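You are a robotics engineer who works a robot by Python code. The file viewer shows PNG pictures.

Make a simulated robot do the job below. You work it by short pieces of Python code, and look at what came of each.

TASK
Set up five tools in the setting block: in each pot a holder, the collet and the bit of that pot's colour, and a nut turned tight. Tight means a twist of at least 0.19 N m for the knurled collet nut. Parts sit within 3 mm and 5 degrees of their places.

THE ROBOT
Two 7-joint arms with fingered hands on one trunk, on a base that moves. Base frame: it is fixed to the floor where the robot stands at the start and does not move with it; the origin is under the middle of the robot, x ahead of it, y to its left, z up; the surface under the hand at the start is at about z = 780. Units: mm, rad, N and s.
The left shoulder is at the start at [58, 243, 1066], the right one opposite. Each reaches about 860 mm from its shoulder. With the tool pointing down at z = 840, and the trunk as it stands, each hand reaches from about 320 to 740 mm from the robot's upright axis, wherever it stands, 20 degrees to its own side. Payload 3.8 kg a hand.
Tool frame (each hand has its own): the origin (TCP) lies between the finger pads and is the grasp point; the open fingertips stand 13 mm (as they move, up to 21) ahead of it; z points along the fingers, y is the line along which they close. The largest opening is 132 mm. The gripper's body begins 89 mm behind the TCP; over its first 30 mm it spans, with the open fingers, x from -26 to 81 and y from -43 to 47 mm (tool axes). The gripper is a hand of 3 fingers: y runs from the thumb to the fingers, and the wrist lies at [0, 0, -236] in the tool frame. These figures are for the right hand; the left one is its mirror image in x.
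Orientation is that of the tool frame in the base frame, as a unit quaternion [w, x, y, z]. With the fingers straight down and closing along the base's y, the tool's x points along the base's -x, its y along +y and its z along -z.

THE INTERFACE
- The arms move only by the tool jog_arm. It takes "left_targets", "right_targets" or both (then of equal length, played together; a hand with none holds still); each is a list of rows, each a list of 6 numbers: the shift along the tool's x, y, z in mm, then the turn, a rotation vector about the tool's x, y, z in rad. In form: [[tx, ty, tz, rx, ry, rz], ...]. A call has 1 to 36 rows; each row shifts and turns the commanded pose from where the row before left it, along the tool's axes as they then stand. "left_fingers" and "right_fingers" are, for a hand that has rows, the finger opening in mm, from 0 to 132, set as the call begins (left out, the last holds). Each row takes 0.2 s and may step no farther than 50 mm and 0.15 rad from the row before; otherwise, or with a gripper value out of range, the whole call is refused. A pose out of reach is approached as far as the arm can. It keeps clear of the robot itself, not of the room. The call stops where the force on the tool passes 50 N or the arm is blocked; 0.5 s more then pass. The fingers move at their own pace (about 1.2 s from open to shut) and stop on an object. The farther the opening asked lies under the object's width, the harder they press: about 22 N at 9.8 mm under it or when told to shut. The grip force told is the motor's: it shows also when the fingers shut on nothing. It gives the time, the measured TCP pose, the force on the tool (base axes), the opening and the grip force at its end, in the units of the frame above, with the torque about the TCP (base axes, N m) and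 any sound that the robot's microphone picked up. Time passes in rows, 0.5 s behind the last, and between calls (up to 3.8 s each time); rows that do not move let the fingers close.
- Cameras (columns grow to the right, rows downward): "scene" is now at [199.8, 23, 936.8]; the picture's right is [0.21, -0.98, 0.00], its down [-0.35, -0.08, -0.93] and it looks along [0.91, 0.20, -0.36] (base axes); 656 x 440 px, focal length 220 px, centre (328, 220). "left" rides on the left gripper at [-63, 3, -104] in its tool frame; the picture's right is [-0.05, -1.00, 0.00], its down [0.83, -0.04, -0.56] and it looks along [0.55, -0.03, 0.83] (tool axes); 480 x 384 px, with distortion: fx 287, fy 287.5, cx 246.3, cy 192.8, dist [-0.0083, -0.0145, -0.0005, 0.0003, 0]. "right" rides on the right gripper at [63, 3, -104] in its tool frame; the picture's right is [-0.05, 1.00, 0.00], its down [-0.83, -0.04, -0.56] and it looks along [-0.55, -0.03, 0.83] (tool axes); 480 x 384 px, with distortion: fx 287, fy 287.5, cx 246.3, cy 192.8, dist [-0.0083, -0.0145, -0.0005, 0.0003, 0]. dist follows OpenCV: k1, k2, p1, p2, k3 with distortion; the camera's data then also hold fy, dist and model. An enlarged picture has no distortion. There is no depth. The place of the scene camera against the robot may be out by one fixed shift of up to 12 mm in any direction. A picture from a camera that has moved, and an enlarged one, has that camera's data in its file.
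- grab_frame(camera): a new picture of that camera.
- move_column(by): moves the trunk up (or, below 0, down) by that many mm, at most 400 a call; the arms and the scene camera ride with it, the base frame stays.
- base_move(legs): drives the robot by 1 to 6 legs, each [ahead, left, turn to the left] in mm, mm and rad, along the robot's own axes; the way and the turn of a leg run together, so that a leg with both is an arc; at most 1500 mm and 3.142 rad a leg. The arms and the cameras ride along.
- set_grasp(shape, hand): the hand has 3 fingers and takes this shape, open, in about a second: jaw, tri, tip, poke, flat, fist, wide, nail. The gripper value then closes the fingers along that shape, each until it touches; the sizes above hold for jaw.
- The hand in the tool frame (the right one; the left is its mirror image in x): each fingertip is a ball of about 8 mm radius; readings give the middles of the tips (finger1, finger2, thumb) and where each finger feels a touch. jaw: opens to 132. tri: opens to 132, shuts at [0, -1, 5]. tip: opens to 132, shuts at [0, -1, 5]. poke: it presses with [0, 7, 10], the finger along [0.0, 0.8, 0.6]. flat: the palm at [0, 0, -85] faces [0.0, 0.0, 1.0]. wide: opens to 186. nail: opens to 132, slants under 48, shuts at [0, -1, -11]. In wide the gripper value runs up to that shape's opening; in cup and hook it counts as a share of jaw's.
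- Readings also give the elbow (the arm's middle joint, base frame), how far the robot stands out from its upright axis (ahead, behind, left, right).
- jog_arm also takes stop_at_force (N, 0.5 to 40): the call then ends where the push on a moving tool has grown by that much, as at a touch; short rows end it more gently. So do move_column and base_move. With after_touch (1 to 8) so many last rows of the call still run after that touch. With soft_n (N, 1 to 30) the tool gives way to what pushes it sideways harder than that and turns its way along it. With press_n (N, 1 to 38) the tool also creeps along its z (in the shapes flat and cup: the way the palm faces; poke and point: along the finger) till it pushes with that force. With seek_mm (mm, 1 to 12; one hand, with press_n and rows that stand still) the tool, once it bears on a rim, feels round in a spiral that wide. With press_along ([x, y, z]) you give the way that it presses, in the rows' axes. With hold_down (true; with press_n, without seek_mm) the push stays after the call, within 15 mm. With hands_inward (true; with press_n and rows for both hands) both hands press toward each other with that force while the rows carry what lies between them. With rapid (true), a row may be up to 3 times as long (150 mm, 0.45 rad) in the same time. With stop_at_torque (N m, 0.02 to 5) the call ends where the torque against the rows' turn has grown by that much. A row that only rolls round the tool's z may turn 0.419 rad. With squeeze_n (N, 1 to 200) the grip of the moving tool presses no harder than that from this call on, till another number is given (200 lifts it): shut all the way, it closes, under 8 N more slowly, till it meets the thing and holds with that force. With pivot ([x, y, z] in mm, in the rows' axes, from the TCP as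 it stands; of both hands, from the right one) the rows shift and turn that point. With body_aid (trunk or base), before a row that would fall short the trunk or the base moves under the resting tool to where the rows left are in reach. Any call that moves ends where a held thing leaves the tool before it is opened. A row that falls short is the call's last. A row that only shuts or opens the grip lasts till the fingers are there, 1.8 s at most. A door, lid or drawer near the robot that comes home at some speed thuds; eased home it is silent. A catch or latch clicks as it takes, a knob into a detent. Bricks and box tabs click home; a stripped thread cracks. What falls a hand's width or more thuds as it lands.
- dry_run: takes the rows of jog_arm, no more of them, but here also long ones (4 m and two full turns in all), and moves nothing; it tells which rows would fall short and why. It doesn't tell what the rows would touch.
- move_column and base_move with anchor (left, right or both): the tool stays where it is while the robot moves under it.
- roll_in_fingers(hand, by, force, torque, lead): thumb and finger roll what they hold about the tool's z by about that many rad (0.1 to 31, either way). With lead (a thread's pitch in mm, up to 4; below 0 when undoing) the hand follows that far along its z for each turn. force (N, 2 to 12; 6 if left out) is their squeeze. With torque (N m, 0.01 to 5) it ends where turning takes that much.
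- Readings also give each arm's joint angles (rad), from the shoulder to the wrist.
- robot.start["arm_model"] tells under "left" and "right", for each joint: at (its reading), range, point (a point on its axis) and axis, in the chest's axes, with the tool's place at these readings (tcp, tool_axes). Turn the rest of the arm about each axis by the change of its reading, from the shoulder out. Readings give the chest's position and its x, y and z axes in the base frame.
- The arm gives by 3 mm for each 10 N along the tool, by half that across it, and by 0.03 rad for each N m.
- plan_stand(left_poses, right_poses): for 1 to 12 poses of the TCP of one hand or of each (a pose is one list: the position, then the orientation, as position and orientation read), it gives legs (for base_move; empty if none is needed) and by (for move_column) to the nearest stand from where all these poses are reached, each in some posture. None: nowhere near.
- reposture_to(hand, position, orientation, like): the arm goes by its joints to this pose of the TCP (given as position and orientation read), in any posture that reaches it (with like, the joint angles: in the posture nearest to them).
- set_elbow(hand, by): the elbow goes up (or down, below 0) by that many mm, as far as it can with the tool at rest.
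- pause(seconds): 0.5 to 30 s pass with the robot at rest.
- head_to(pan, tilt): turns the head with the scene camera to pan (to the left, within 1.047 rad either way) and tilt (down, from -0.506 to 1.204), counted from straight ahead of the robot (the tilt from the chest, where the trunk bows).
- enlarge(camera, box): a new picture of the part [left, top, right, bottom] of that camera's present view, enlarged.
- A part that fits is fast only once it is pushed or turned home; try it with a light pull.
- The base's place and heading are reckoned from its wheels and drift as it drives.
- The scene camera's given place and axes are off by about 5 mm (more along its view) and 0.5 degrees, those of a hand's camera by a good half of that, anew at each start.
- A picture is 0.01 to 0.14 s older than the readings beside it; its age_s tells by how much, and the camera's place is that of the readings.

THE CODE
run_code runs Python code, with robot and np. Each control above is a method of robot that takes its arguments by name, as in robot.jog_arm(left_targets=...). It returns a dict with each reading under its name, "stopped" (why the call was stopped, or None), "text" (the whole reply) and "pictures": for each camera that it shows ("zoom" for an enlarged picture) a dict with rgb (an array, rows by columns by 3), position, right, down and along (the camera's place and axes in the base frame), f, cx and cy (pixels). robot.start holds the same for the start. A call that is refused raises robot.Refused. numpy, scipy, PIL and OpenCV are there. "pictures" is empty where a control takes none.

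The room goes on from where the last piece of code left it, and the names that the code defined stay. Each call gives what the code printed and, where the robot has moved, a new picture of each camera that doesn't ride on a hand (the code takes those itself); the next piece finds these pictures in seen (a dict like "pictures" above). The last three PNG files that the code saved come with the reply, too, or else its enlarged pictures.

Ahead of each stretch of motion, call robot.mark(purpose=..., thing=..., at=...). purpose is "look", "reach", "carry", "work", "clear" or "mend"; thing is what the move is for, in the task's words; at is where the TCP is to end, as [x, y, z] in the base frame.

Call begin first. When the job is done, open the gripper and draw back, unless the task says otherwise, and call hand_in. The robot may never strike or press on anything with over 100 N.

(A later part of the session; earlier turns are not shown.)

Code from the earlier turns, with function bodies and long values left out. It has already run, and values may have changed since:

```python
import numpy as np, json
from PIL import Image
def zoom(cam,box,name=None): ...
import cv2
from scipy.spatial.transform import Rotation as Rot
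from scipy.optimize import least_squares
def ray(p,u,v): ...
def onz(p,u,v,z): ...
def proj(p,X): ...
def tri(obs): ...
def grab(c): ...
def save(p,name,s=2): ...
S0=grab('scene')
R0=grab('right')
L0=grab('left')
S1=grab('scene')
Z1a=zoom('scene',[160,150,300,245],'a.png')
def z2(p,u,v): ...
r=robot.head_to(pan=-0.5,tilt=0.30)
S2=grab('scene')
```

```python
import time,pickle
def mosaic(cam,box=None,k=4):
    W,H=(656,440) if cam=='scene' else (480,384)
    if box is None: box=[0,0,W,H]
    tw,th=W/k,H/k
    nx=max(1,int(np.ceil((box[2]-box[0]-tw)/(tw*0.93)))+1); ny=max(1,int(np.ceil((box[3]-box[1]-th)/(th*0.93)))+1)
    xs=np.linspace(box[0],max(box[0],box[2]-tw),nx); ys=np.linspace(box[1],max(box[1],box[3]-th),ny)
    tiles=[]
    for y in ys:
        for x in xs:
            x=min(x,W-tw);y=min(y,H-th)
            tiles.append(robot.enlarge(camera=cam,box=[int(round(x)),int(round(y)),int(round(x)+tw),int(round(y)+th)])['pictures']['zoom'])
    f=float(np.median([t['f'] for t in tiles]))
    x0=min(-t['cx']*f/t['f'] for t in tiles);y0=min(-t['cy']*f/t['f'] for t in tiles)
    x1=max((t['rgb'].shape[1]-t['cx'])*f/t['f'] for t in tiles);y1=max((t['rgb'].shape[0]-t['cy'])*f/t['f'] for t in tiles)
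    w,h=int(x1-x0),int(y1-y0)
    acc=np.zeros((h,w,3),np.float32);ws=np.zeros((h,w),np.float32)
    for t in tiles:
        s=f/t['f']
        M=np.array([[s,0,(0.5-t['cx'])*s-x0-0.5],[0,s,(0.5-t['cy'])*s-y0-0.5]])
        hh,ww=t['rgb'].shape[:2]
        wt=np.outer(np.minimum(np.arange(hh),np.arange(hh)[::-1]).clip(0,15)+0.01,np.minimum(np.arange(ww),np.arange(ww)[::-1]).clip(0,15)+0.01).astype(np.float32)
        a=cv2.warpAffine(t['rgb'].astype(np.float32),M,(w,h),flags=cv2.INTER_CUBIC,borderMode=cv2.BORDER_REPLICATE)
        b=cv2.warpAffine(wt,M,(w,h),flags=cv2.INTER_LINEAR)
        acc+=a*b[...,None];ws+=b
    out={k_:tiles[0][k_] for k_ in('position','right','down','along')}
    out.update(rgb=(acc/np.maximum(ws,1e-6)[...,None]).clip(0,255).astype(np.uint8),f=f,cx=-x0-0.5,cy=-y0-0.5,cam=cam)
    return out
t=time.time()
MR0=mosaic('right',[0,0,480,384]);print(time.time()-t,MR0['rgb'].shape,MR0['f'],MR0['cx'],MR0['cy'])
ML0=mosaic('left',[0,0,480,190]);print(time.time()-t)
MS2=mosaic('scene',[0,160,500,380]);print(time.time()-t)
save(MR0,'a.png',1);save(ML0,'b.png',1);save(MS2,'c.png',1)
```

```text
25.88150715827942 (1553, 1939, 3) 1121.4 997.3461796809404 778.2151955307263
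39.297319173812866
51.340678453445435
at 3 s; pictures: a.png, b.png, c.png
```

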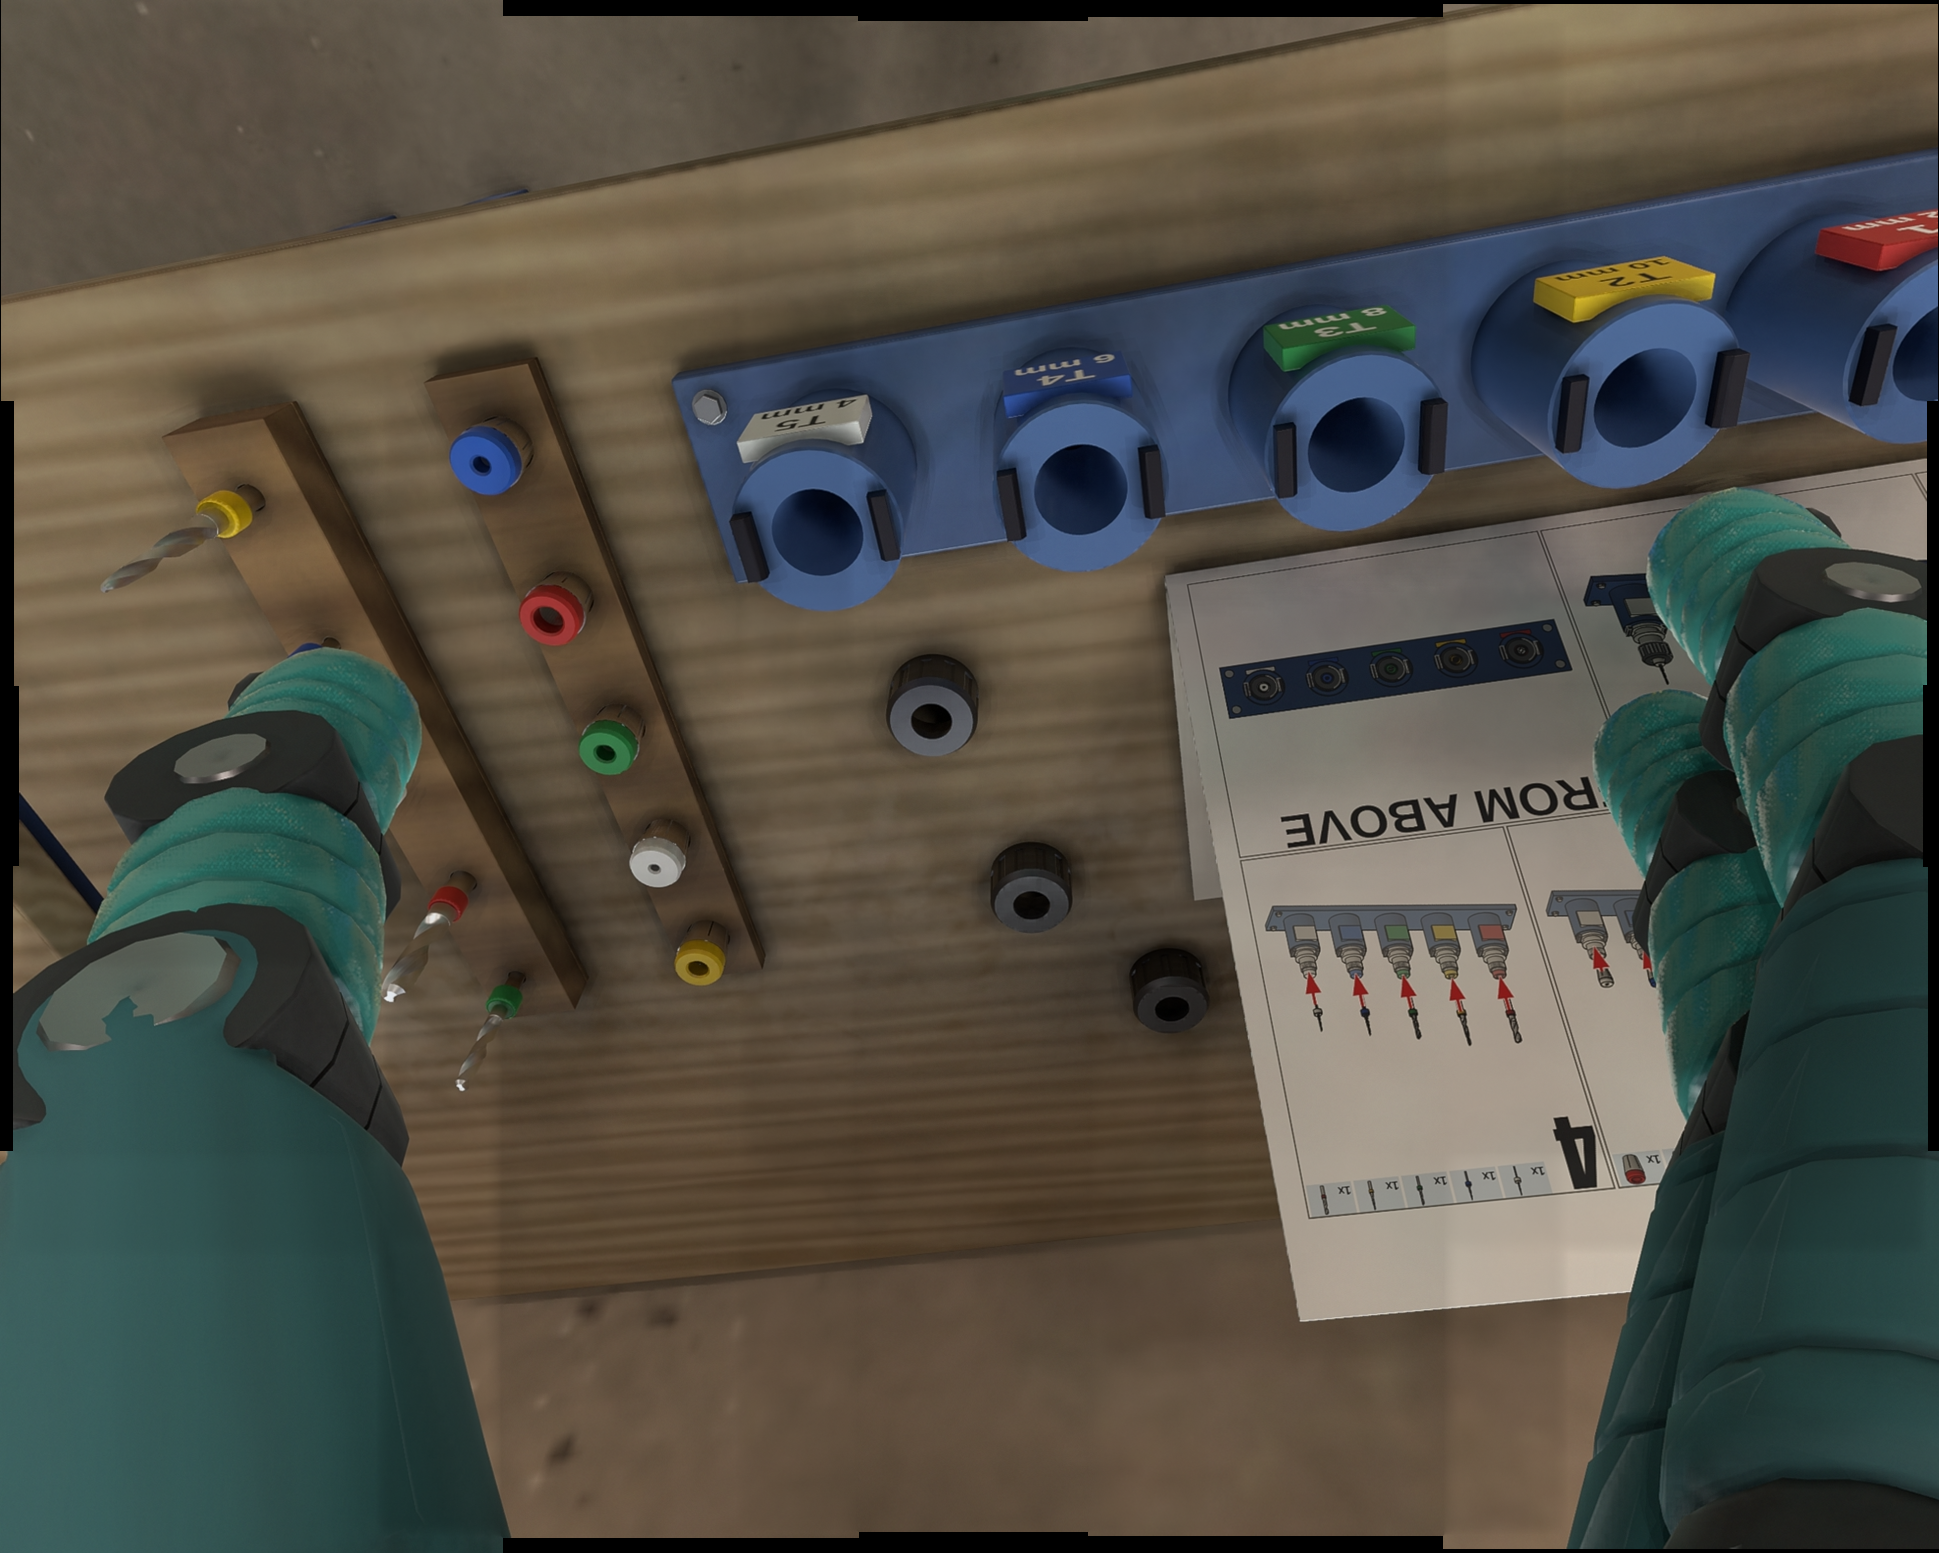

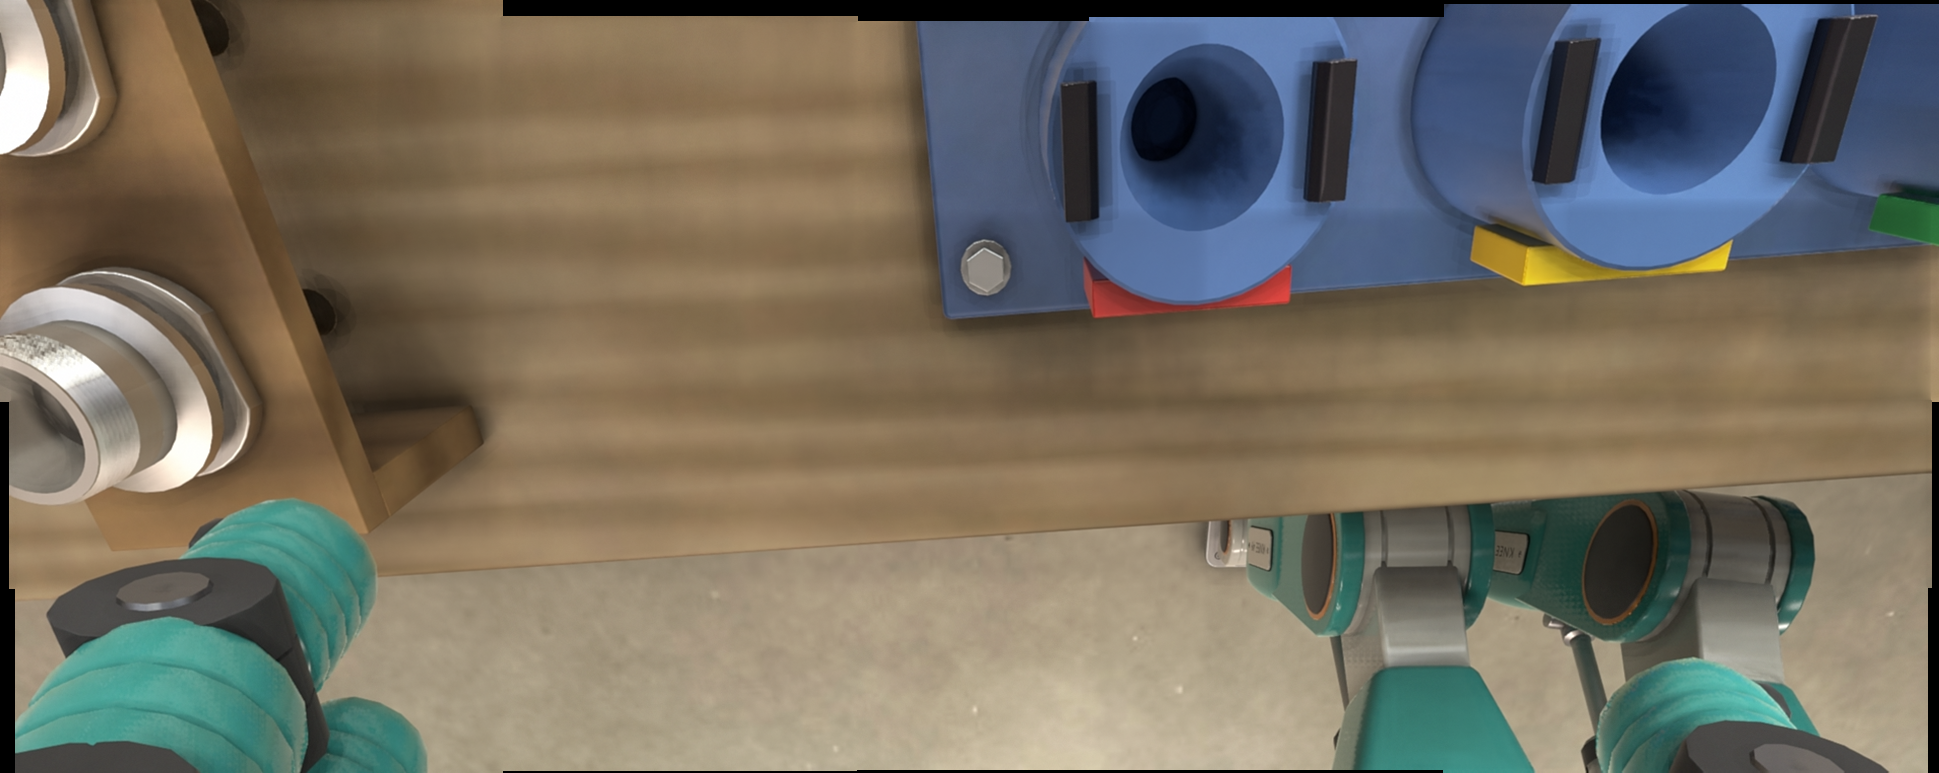

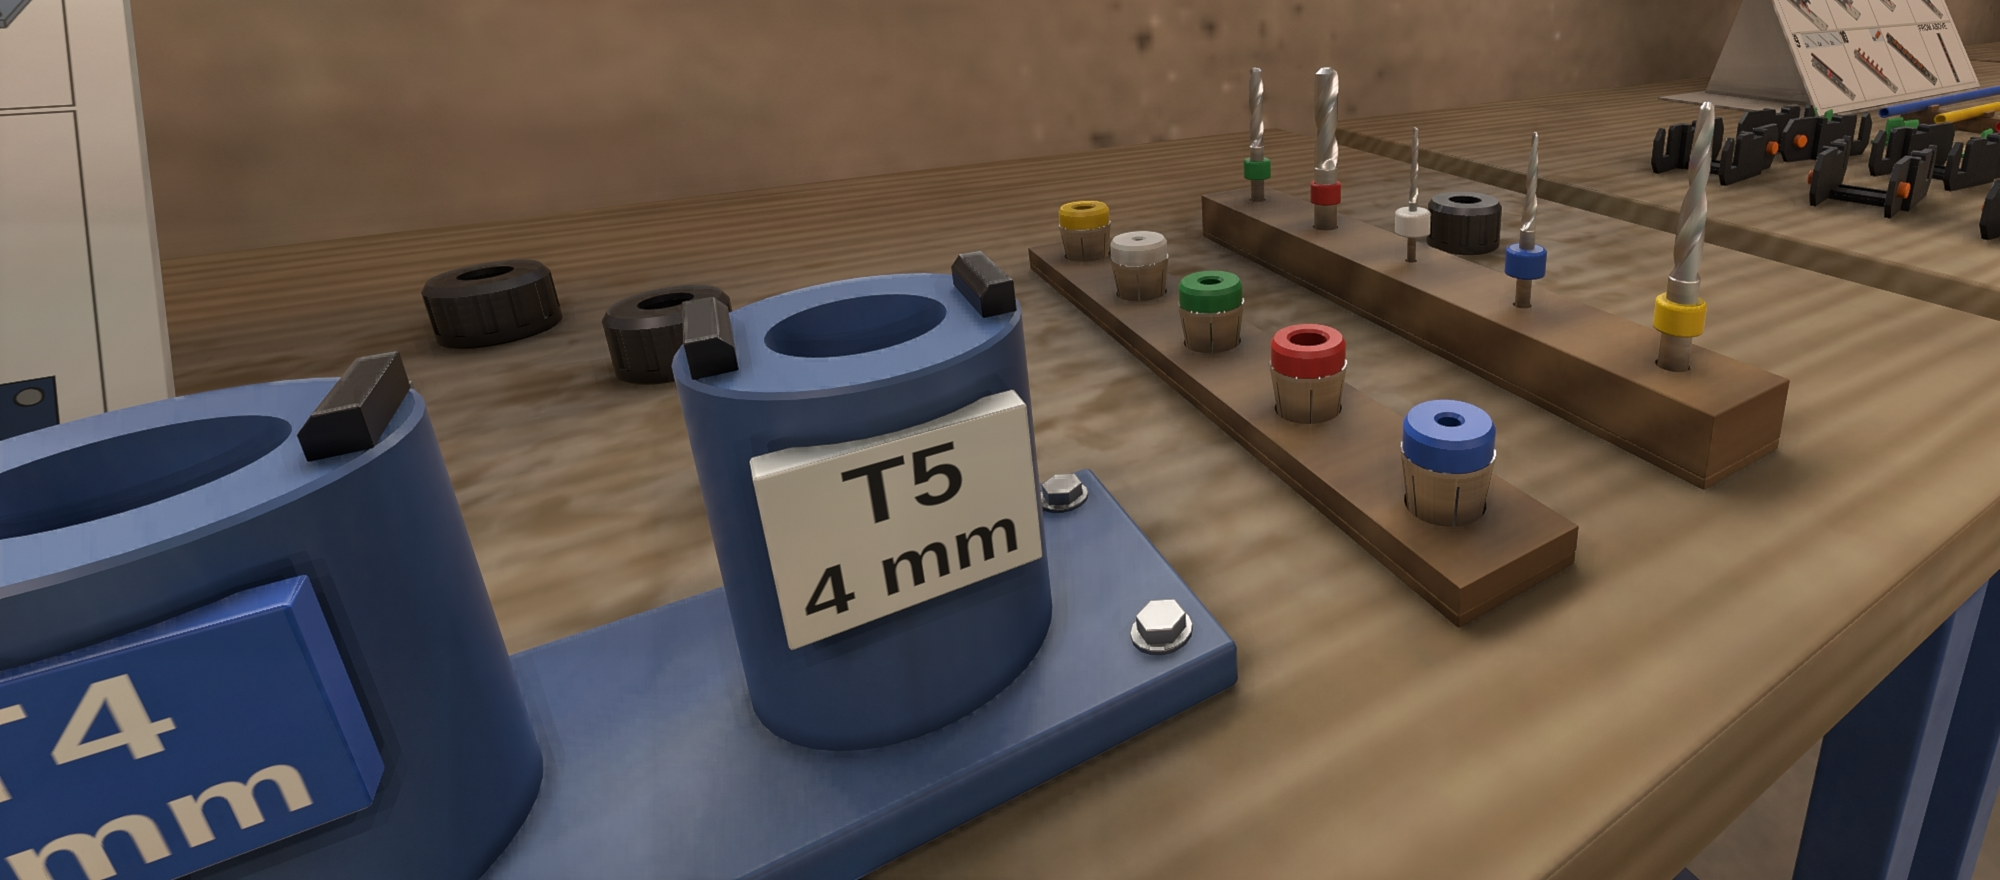

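```python
from scipy.ndimage import map_coordinates, gaussian_filter
def circ(C,r,n=72,a0=0,a1=2*np.pi,nrm=None):
    a=np.linspace(a0,a1,n,endpoint=False)
    e1,e2=np.array([1.,0,0]),np.array([0,1.,0])
    if nrm is not None:
        nrm=np.array(nrm)/np.linalg.norm(nrm); e1=e1-nrm*(e1@nrm);e1/=np.linalg.norm(e1);e2=np.cross(nrm,e1)
    return np.array(C)+r*(np.outer(np.cos(a),e1)+np.outer(np.sin(a),e2))
def sm(p,s=1.0):
    key='_sm%g'%s
    if key not in p: p[key]=np.stack([gaussian_filter(p['rgb'][...,c].astype(np.float32),s) for c in range(3)],-1)
    return p[key]
def samp(p,uv,s=1.0):
    I=sm(p,s); sh=uv.shape[:-1]; q=uv.reshape(-1,2)
    return np.stack([map_coordinates(I[...,c],[q[:,1]-0.5,q[:,0]-0.5],order=1,mode='nearest') for c in range(3)],-1).reshape(*sh,3)
def onzs(p,uv,z):
    uv=np.array(uv,float)
    if 'dist' in p: return np.array([onz(p,u,v,z) for u,v in uv])
    d=np.outer((uv[:,0]-p['cx'])/p['f'],p['right'])+np.outer((uv[:,1]-p['cy'])/p['f'],p['down'])+np.array(p['along'])
    return np.array(p['position'])+d*((z-p['position'][2])/d[:,2])[:,None]
def fitcirc(p,C,r,w=(8,4,2.5),sign=0,a0=0,a1=2*np.pi,fixr=False,s=1.0):
    C=np.array(C,float); H,W=p['rgb'].shape[:2]
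    for ww in w:
        P=proj(p,circ(C,r,90,a0,a1)); P2=proj(p,circ(C,r,90,a0+1e-3,a1+1e-3)); Po=proj(p,circ(C,r*1.01,90,a0,a1))
        T=P2-P;T/=np.linalg.norm(T,axis=1)[:,None];N=np.stack([T[:,1],-T[:,0]],1);N*=np.sign(((Po-P)*N).sum(1))[:,None]
        t=np.arange(-ww,ww+.01,0.25)
        I=samp(p,P[:,None]+t[None,:,None]*N[:,None],s)
        G=np.gradient(I,axis=1)
        g=np.linalg.norm(G,axis=2) if sign==0 else sign*G.sum(2)
        k=g.argmax(1); st=g.max(1)
        E=P+t[k][:,None]*N
        ok=(k>0)&(k<len(t)-1)&(st>0.25*np.median(st))&(E[:,0]>3)&(E[:,0]<W-3)&(E[:,1]>3)&(E[:,1]<H-3)
        def res(x):
            rr=r if fixr else x[2]
            return ((proj(p,circ([x[0],x[1],C[2]],rr,90,a0,a1))-E)*N).sum(1)[ok]
        so=least_squares(res,[C[0],C[1],r],loss='cauchy',f_scale=0.6)
        C[:2]=so.x[:2]
        if not fixr: r=so.x[2]
    return dict(C=C,r=r,uv=proj(p,C)[0],E=E[ok],err=float(np.median(abs(so.fun))),n=int(ok.sum()),p=p)
def draw(p,curves=(),pts=(),box=None,s=1.0,name=None):
    im=p['rgb']
    if box is None: box=[0,0,im.shape[1],im.shape[0]]
    box=[int(max(0,box[0])),int(max(0,box[1])),int(min(im.shape[1],box[2])),int(min(im.shape[0],box[3]))]
    im=cv2.resize(np.ascontiguousarray(im[box[1]:box[3],box[0]:box[2]]),None,fx=s,fy=s,interpolation=cv2.INTER_CUBIC)
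    cols=[(255,0,255),(0,255,0),(0,255,255),(255,255,0),(255,80,0)]
    for i,c in enumerate(curves):
        c=np.array(c); uv=proj(p,c) if c.shape[1]==3 else c
        for q in uv:
            q=(q-box[:2])*s-0.5
            if abs(q).max()<1e4: cv2.circle(im,(int(round(q[0])),int(round(q[1]))),1 if len(uv)<100 else 0,cols[i%5],-1)
    for q in pts:
        q=np.array(q,float); q=proj(p,q)[0] if len(q)==3 else q
        q=(q-box[:2])*s-0.5
        if abs(q).max()<1e4: cv2.drawMarker(im,(int(round(q[0])),int(round(q[1]))),(255,0,0),cv2.MARKER_CROSS,11,1)
    if name: Image.fromarray(im).save(name)
    return im
def sheet(ims,name,cols=4):
    h=max(i.shape[0] for i in ims);w=max(i.shape[1] for i in ims);rows=(len(ims)+cols-1)//cols
    o=np.zeros((rows*h,min(cols,len(ims))*w,3),np.uint8)
    for k,i in enumerate(ims): o[(k//cols)*h:(k//cols)*h+i.shape[0],(k%cols)*w:(k%cols)*w+i.shape[1]]=i
    Image.fromarray(o).save(name)
def showfit(F,size=300,m=1.5):
    uv=proj(F['p'],circ(F['C'],F['r'],36));c=F['uv'];h=max(np.ptp(uv,axis=0))*m/2
    return draw(F['p'],[circ(F['C'],F['r'],36)],[c],[c[0]-h,c[1]-h,c[0]+h,c[1]+h],size/(2*h))
print(MS2['rgb'].shape)
fits={}
def F_(key,p,u,v,z,r,**k):
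    F=fitcirc(p,onz(p,u,v,z),r,**k); fits[key]=F
    print(key,F['C'],round(F['r'],2),F['uv'],round(F['err'],2),F['n']); return F
for n,(u,v) in zip(['T5','T4','T3','T2'],[(817,532),(1081,489),(1356,444),(1645,398)]): F_((n,'R0'),MR0,u,v,865,16,sign=1)
for n,(u,v) in zip(['T1','T2'],[(1202,136),(1690,97)]): F_((n,'L0'),ML0,u,v,865,16.5,sign=1,w=(12,6,3))
F_(('T5','S2'),MS2,855,324,875,16,sign=1,w=(12,6,3))
sheet([showfit(F) for F in fits.values()],'a.png')
```

```text
(880, 2000, 3)
('T5', 'R0') [388.96 -43.97 865.  ] 16.54 [817.67 533.45] 0.01 90
('T4', 'R0') [377.94  51.95 865.  ] 16.55 [1080.79  490.76] 0.02 90
('T3', 'R0') [366.92 147.96 865.  ] 16.57 [1356.18  446.07] 0.06 90
('T2', 'R0') [355.86 244.07 865.  ] 16.61 [1644.79  399.19] 0.02 90
('T1', 'L0') [346.51 328.65 865.  ] 16.69 [1201.6   141.13] 0.03 90
('T2', 'L0') [358.53 232.17 865.  ] 16.71 [1687.35  101.3 ] 0.01 81
('T5', 'S2') [377.95 -50.68 875.  ] 16.41 [858.83 323.17] 0.04 90
at 3 s; pictures: a.png
```

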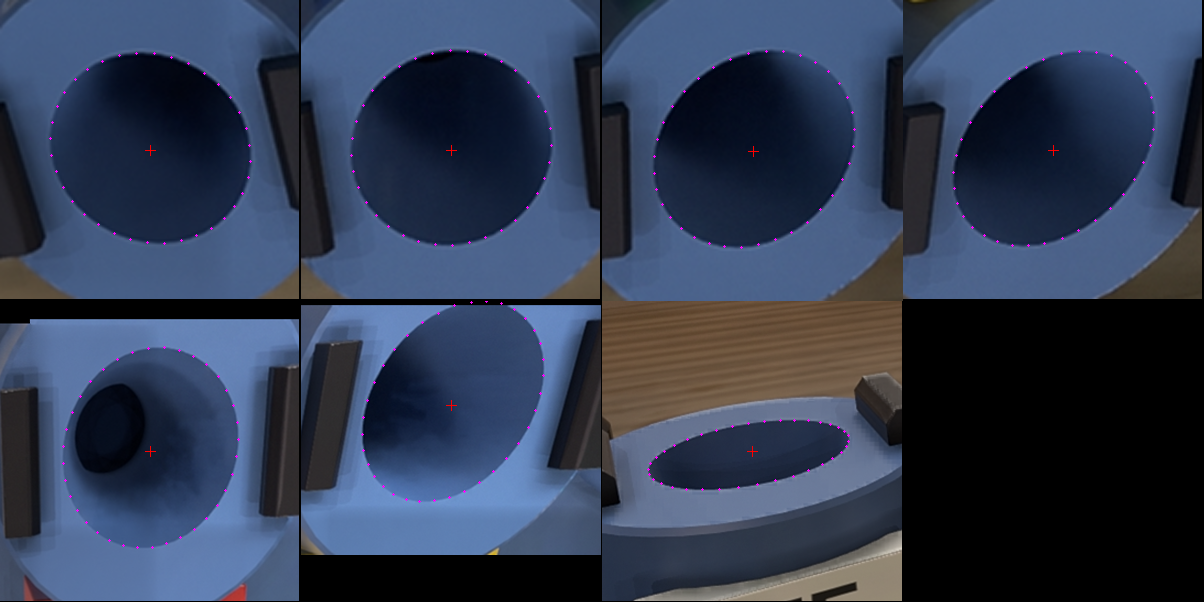

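```python
# rack edge direction in L0
for z in (860,870):
    a=onz(ML0,368,531,z);b=onz(ML0,160,5,z);print(z,a,b,np.arctan2(*(b-a)[1::-1]),onz(ML0,113,549,z))
F1=fitcirc(ML0,onz(ML0,25,425,915),16,w=(14,8,4),a0=-2.9,a1=0.3);print(F1['C'],F1['r'],F1['uv'])
for nm,uv in [('h1top',(158,98)),('h1 flangebot',(177,208)),('h1 stud',(207,372)),('rack corner',(98,239)),('foot',(133,428))]:
    o,d=ray(Z1a,*uv); t=(560-o[1])/d[1]; print(nm,o+t*d)
o=np.array(Z1a['position'])
H1=np.array([283,560.]);u=np.array([np.cos(0.24),np.sin(0.24)])
for uv,wpx in [((158,97),92),((322,87),73),((455,79),64),((563,73),58)]:
    o,d=ray(Z1a,*uv); A=np.stack([d[:2],-u],1); t,s=np.linalg.solve(A,H1-o[:2]); X=o+t*d
    print(X,s)
draw(ML0,[circ(F1['C'],F1['r'])],box=[0,0,500,600],s=2,name='a.png');
```

```text
860 [250.72 523.46 860.  ] [358.74 536.33 860.  ] 0.11859253801872399 [242.51 589.15 860.  ]
870 [254.9  517.79 870.  ] [358.9  530.18 870.  ] 0.11859253801872346 [247.   581.03 870.  ]
[292.17 551.06 915.  ] 15.56451200611803 [ 26.62 422.28]
h1top [283.21 560.   908.67]
h1 flangebot [282.99 560.   863.24]
h1 stud [283.3  560.   789.67]
rack corner [252.89 560.   854.54]
foot [251.66 560.   772.21]
[283.29 560.07 909.06] 0.29518785979991435
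[355.79 577.81 908.47] 74.93699924536584
[432.16 596.5  907.8 ] 153.55785027117037
[511.02 615.8  906.81] 234.75250964844585
at 3 s; pictures: a.png
```

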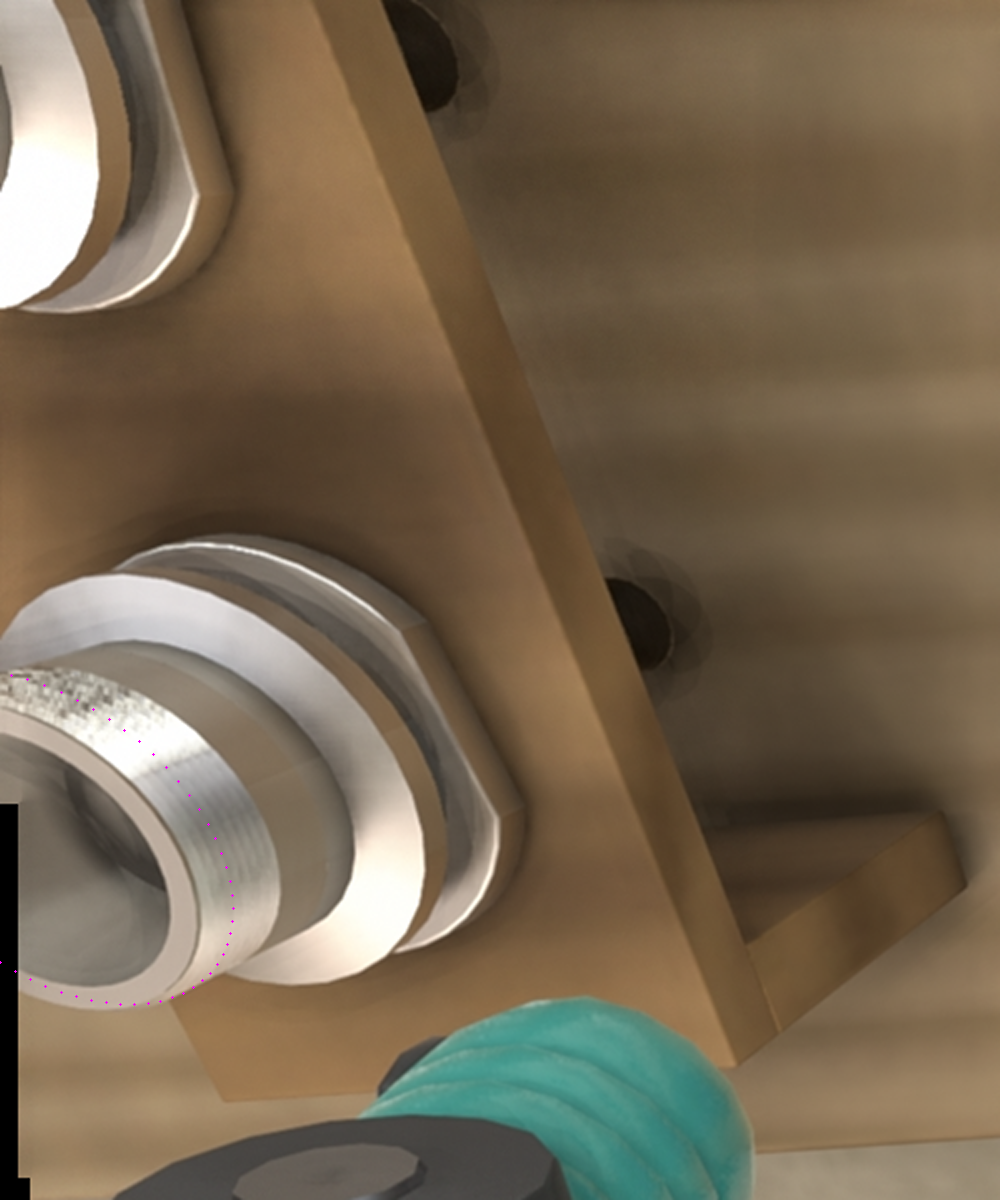

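```python
def q2R(q): return Rot.from_quat([q[1],q[2],q[3],q[0]]).as_matrix()
def R2q(R):
    q=Rot.from_matrix(R).as_quat(); return [float(q[3]),float(q[0]),float(q[1]),float(q[2])]
R_DOWN=np.diag([-1.,1,-1])
def Rz(a): return Rot.from_rotvec([0,0,a]).as_matrix()
def Rd(yaw): return Rz(yaw)@R_DOWN
def yaw_of(R): return float(np.arctan2(-R[0,1],R[1,1]))
ST={}
def upd(r):
    for k,v in r.items():
        if k not in('pictures',): ST[k]=v
    return r
upd(r)
def pose(h): return np.array(ST[h+'_position'],float),q2R(ST[h+'_orientation'])
def P7(p,yaw): return [float(x) for x in p]+R2q(Rd(yaw))
for nm,(p,u,v,z) in dict(colB=(MR0,482,464,822),colR=(MR0,549,617,822),colG=(MR0,605,752,822),colW=(MR0,654,868,822),colY=(MR0,699,968,822),bitY=(MR0,250,497,805),bitR=(MR0,463,882,805),bitG=(MR0,514,979,805),n1=(MR0,931,720,807),n2=(MR0,1031,904,807),n3=(MR0,1172,1008,807)).items():
    print(nm,onz(p,u,v,z))
print('n4',tri([(MS2,1463,200),(S0,652,228)]),onz(MS2,1463,200,811),onz(MS2,490,272,811))
Lp=[P7([561,591,897],.12),P7([561,591,990],.12),P7([283,558,897],.12),P7([386,-43,905],.12),P7([386,-43,1000],.12),P7([343,335,905],.12)]
Rp=[P7([343,335,1010],0.5),P7([343,335,920],0.5),P7([386,-43,920],0),P7([640,-150,820],0),P7([640,-240,900],0),P7([590,-345,800],0),P7([365,146,920],0)]
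print(robot.plan_stand(left_poses=Lp)['text'])
print(robot.plan_stand(right_poses=Rp)['text'])
print(robot.plan_stand(left_poses=Lp,right_poses=Rp)['text'])
print(robot.plan_stand(left_poses=Lp,right_poses=Rp+[P7([700,93,800],0)])['text'])
```

```text
colB [ 370.29 -179.01  822.  ]
colR [ 436.36 -170.82  822.  ]
colG [ 504.43 -163.79  822.  ]
colW [ 572.18 -156.38  822.  ]
colY [ 639.13 -147.61  822.  ]
bitY [ 384.06 -287.09  805.  ]
bitR [ 589.23 -263.7   805.  ]
bitG [ 657.7  -257.34  805.  ]
n1 [504.06 -15.23 807.  ]
n2 [617.27  27.14 807.  ]
n3 [696.39 102.73 807.  ]
n4 (array([ 576.08, -362.29,  815.71]), [0.24, 0.24]) [ 591.09 -374.27  811.  ] [700.47  94.78 811.  ]
legs: [[75.0, 75.0, 0.0]]
by: 100.0
legs: [[75.0, 150.0, 0.0]]
by: 0.0
legs: [[75.0, 150.0, 0.0]]
by: 100.0
legs: [[75.0, 150.0, 0.0], [0.0, 0.0, 0.262]]
by: 100.0
at 3 s; pictures: scene
```

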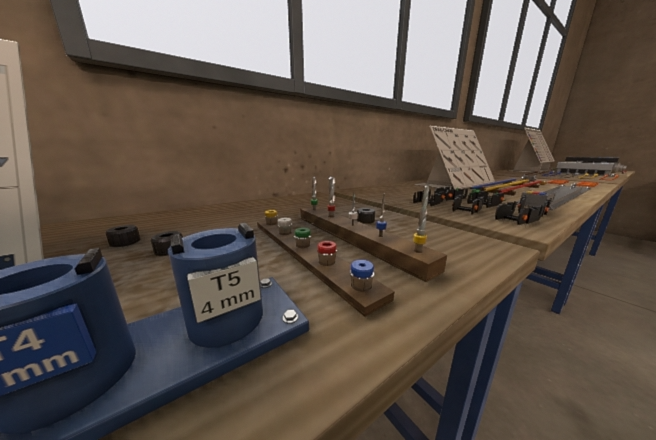

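```python
robot.mark(purpose='reach',thing='holders',at=[298.8,368.0,1124.6])
r=upd(robot.move_column(by=100))
print(r['text'])
S3=grab('scene');print({k:v for k,v in S3.items() if k!='rgb'})
R1=grab('right');L1=grab('left')
save(R1,'a.png');save(L1,'b.png')
```

```text
time_s: 5.1
left_position: [301.7, 366.8, 1123.7]
left_orientation: [-0.003, 0.002, 1.0, 0.001]
left_contact_force: [0.1, 0.0, 0.6]
left_moment: [0.02, -0.01, 0.01]
left_grip_width: 131.8
left_finger_force: 0.1
left_shape: jaw
left_fingertips: [[-12.6, 73.6, 5.0], [11.3, 74.7, 5.5], [-0.4, -75.3, 3.7]]
left_joint angles: [0.154, 2.011, 0.37, 2.079, -1.012, 1.653, -0.911]
left_elbow: [51.2, 530.2, 1321.5]
right_position: [306.7, 23.6, 1247.5]
right_orientation: [-0.004, 0.0, 1.0, 0.0]
right_contact_force: [-0.2, 0.5, -0.2]
right_moment: [0.02, 0.01, 0.01]
right_grip_width: 132.0
right_finger_force: 0.0
right_shape: jaw
right_fingertips: [[12.1, 73.8, 4.5], [-11.3, 75.2, 4.2], [0.5, -75.2, 4.0]]
right_joint angles: [2.093, 0.557, -0.848, 1.613, -1.08, 2.011, -2.986]
right_elbow: [319.8, -239.1, 1348.6]
trunk travel left (down, up): [-475.0, 7.0]
robot x, y, heading: [0.1, 1.8, 0.001]
stands out: [392.0, 280.0, 608.0, 313.0]
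chest position: [-9.4, 0.1, 1179.5]
chest axes: [[0.9883, -0.0001, -0.1527], [0.0001, 1.0, -0.0002], [0.1527, 0.0002, 0.9883]]
head pan, tilt: [-0.501, 0.302]
{'position': array([ 204.2,  -51.7, 1075.7]), 'right': array([-0.48, -0.88,  0.  ]), 'down': array([-0.26,  0.14, -0.95]), 'along': array([ 0.84, -0.46, -0.3 ]), 'f': 219.8, 'cx': 328.0, 'cy': 220.0, 'age_s': 0.102}
at 5 s; pictures: scene, a.png, b.png
```

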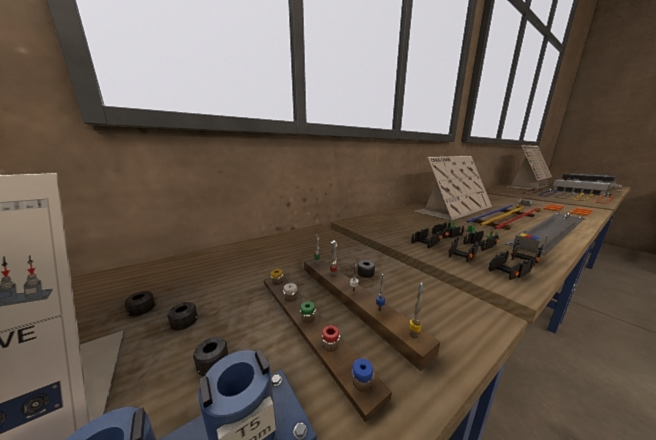

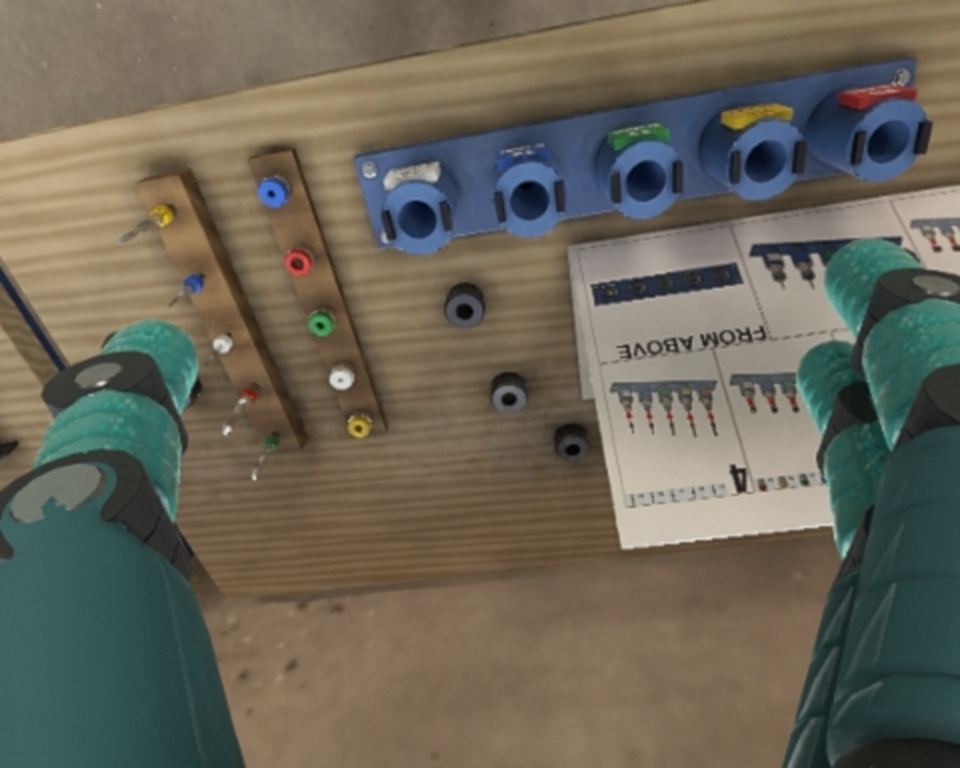

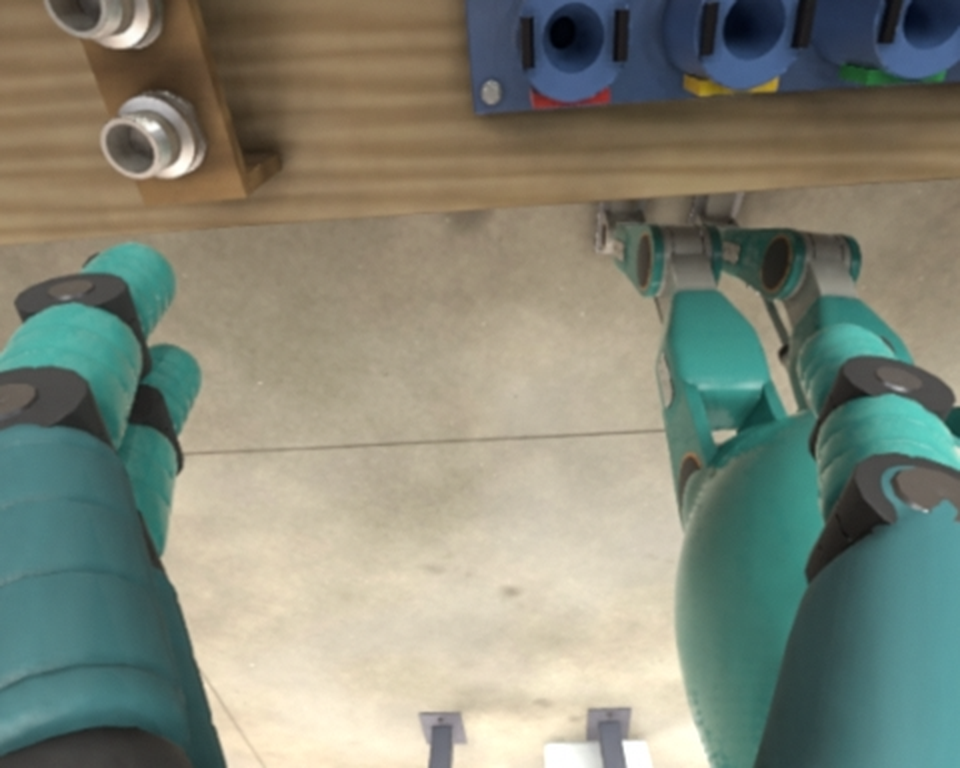

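```python
MR1=mosaic('right',[50,20,480,250]);ML1=mosaic('left',[0,0,480,110]);MS3=mosaic('scene',[110,220,450,440])
for M,h in((MR1,'right'),(ML1,'left')): M['tool']=pose(h)
MR0['tool']=(np.array(robot.start['right_position']),q2R(robot.start['right_orientation']))
ML0['tool']=(np.array(robot.start['left_position']),q2R(robot.start['left_orientation']))
save(MR1,'a.png',1);save(ML1,'b.png',1);save(MS3,'c.png',1)
for M in (MR0,MR1,ML0,ML1):
    p,R=M['tool'];print(R.T@(M['position']-p),np.round(R.T@M['along'],4).tolist(),np.round(R.T@M['right'],4).tolist())
```

```text
[  63.2    3.7 -103.7] [-0.5545, -0.0292, 0.8316] [-0.0519, 0.9986, 0.0004]
[  63.62    5.1  -102.79] [-0.5554, -0.0278, 0.8311] [-0.0506, 0.9987, -0.0003]
[ -64.09    3.1  -104.23] [0.5522, -0.0284, 0.8332] [-0.052, -0.9987, 0.0005]
[ -61.26    6.15 -103.66] [0.553, -0.0293, 0.8327] [-0.0553, -0.9985, 0.0017]
at 5 s; pictures: a.png, b.png, c.png
```

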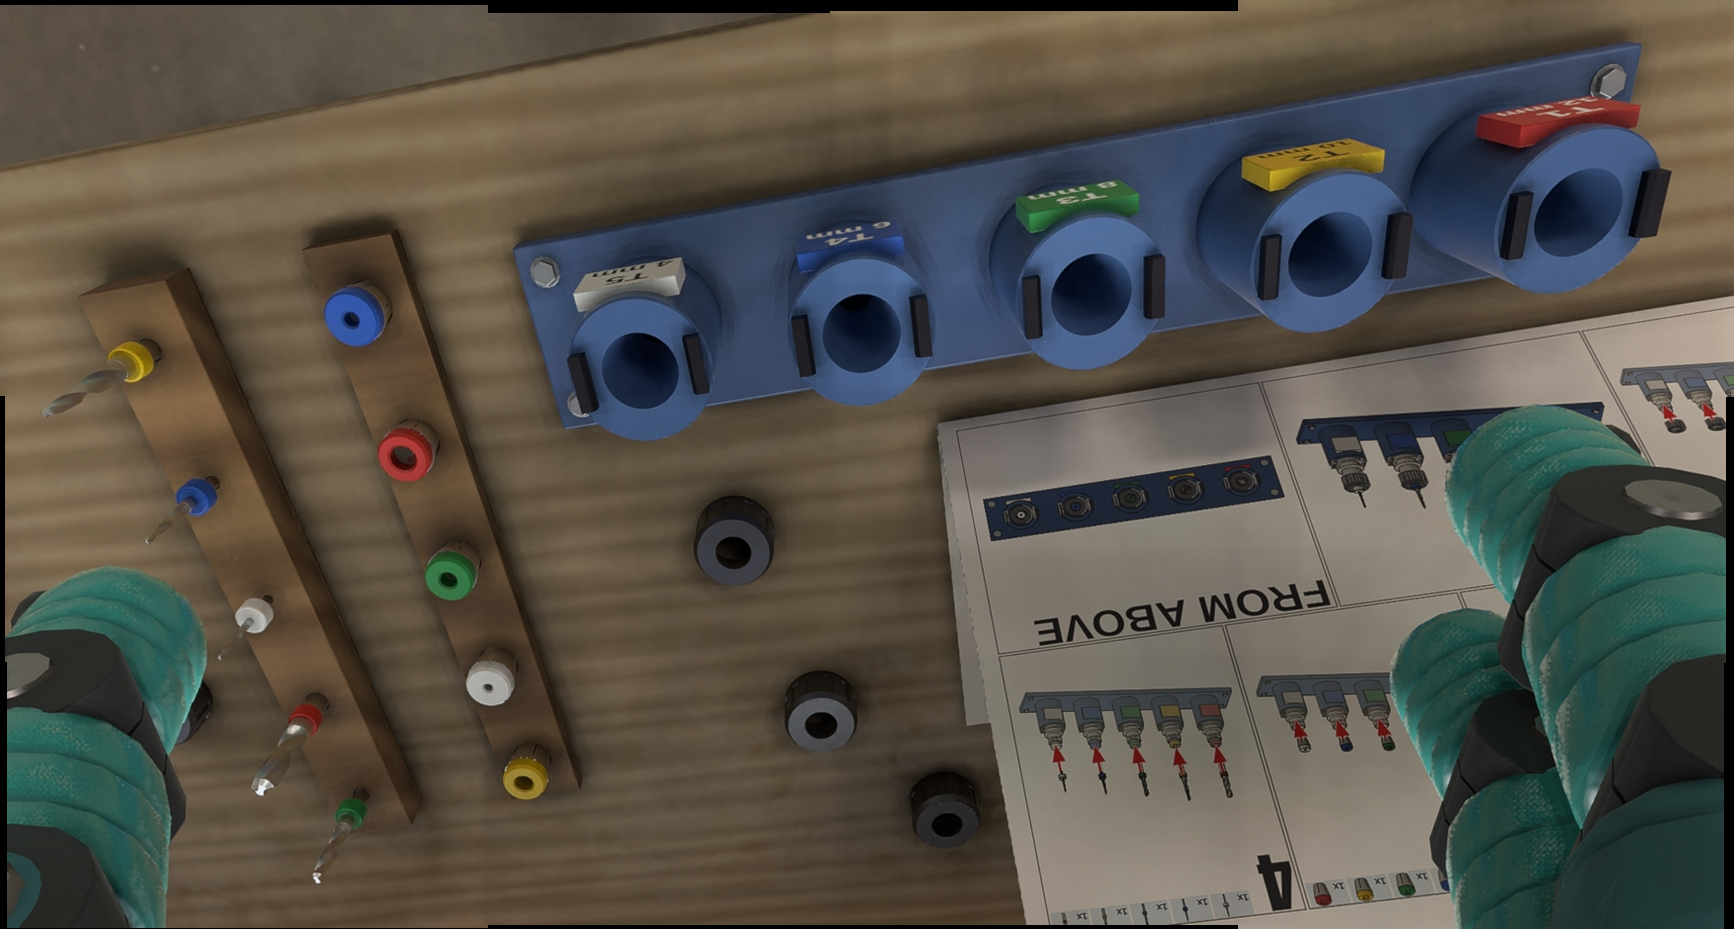

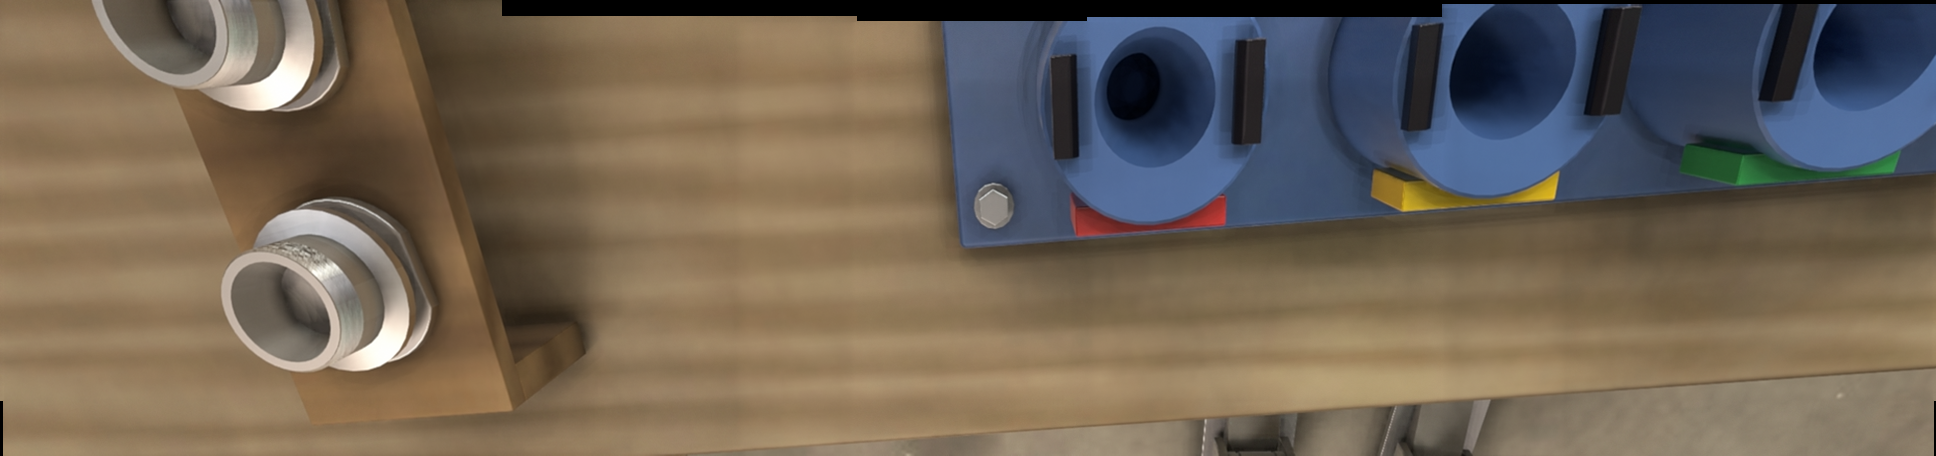

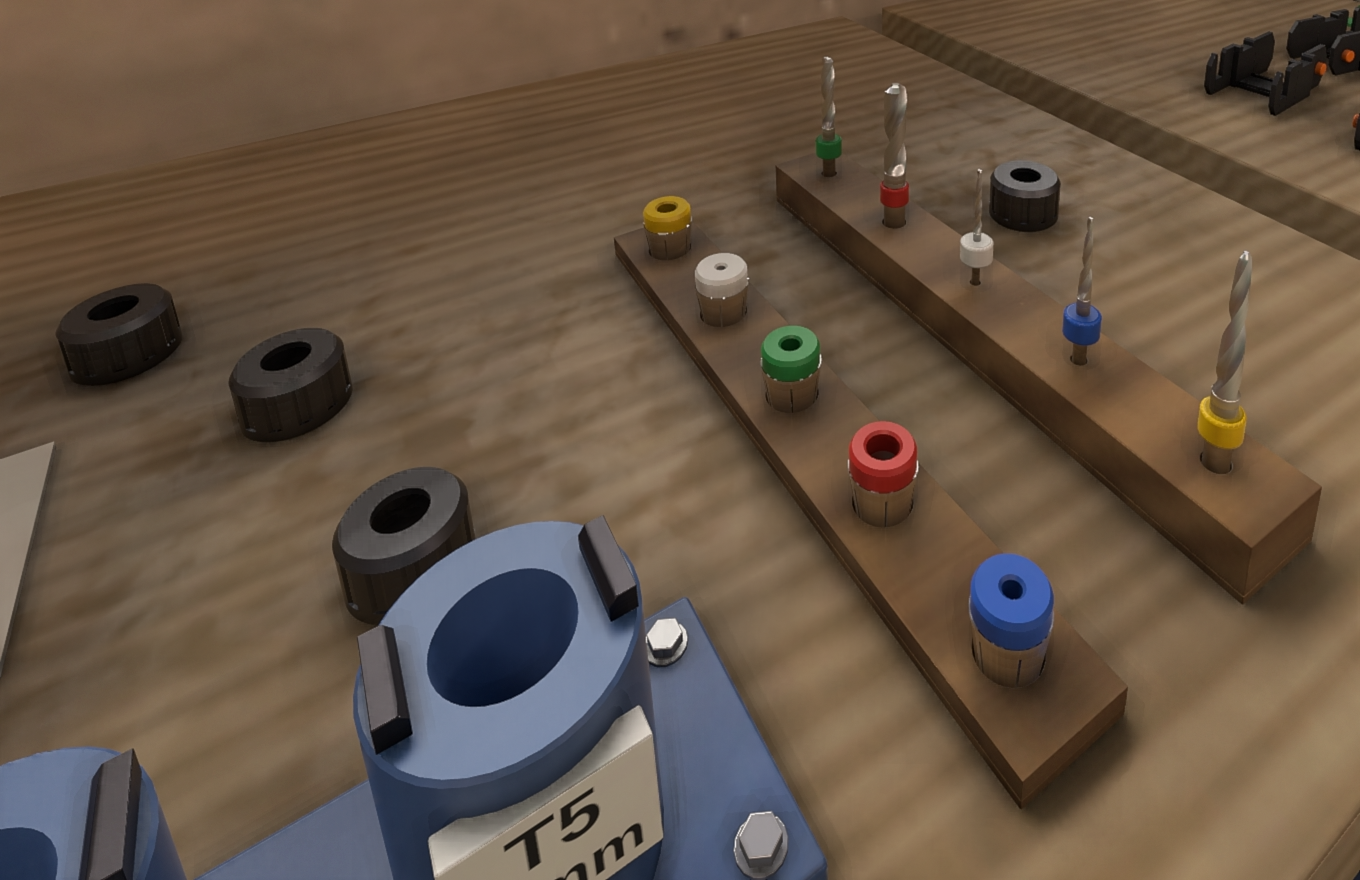

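```python
r=robot.grab_frame(camera='left');print(r.keys());print(r['text'])
p=r['pictures']['left'];print(p['position'],ML1['position'],L1['position'])
r=robot.dry_run(left_targets=[[0,0,0,0,0,0]]);print(r)
```

```text
dict_keys(['stopped', 'text', 'taken', 'pictures'])
taken
[ 363.6  372.5 1227. ] [ 363.6  372.5 1227. ] [ 363.6  372.5 1227. ]
{'stopped': None, 'text': 'every row is in reach\nleft fingertips at the last pose, as now bent (base frame): [[312.0, 442.0, 1120.0], [288.0, 442.0, 1120.0], [300.0, 293.0, 1121.0]]', 'every row is in reach': '', 'left fingertips at the last pose, as now bent (base frame)': [[312.0, 442.0, 1120.0], [288.0, 442.0, 1120.0], [300.0, 293.0, 1121.0]], 'pictures': {}}
at 5 s; pictures: scene
```

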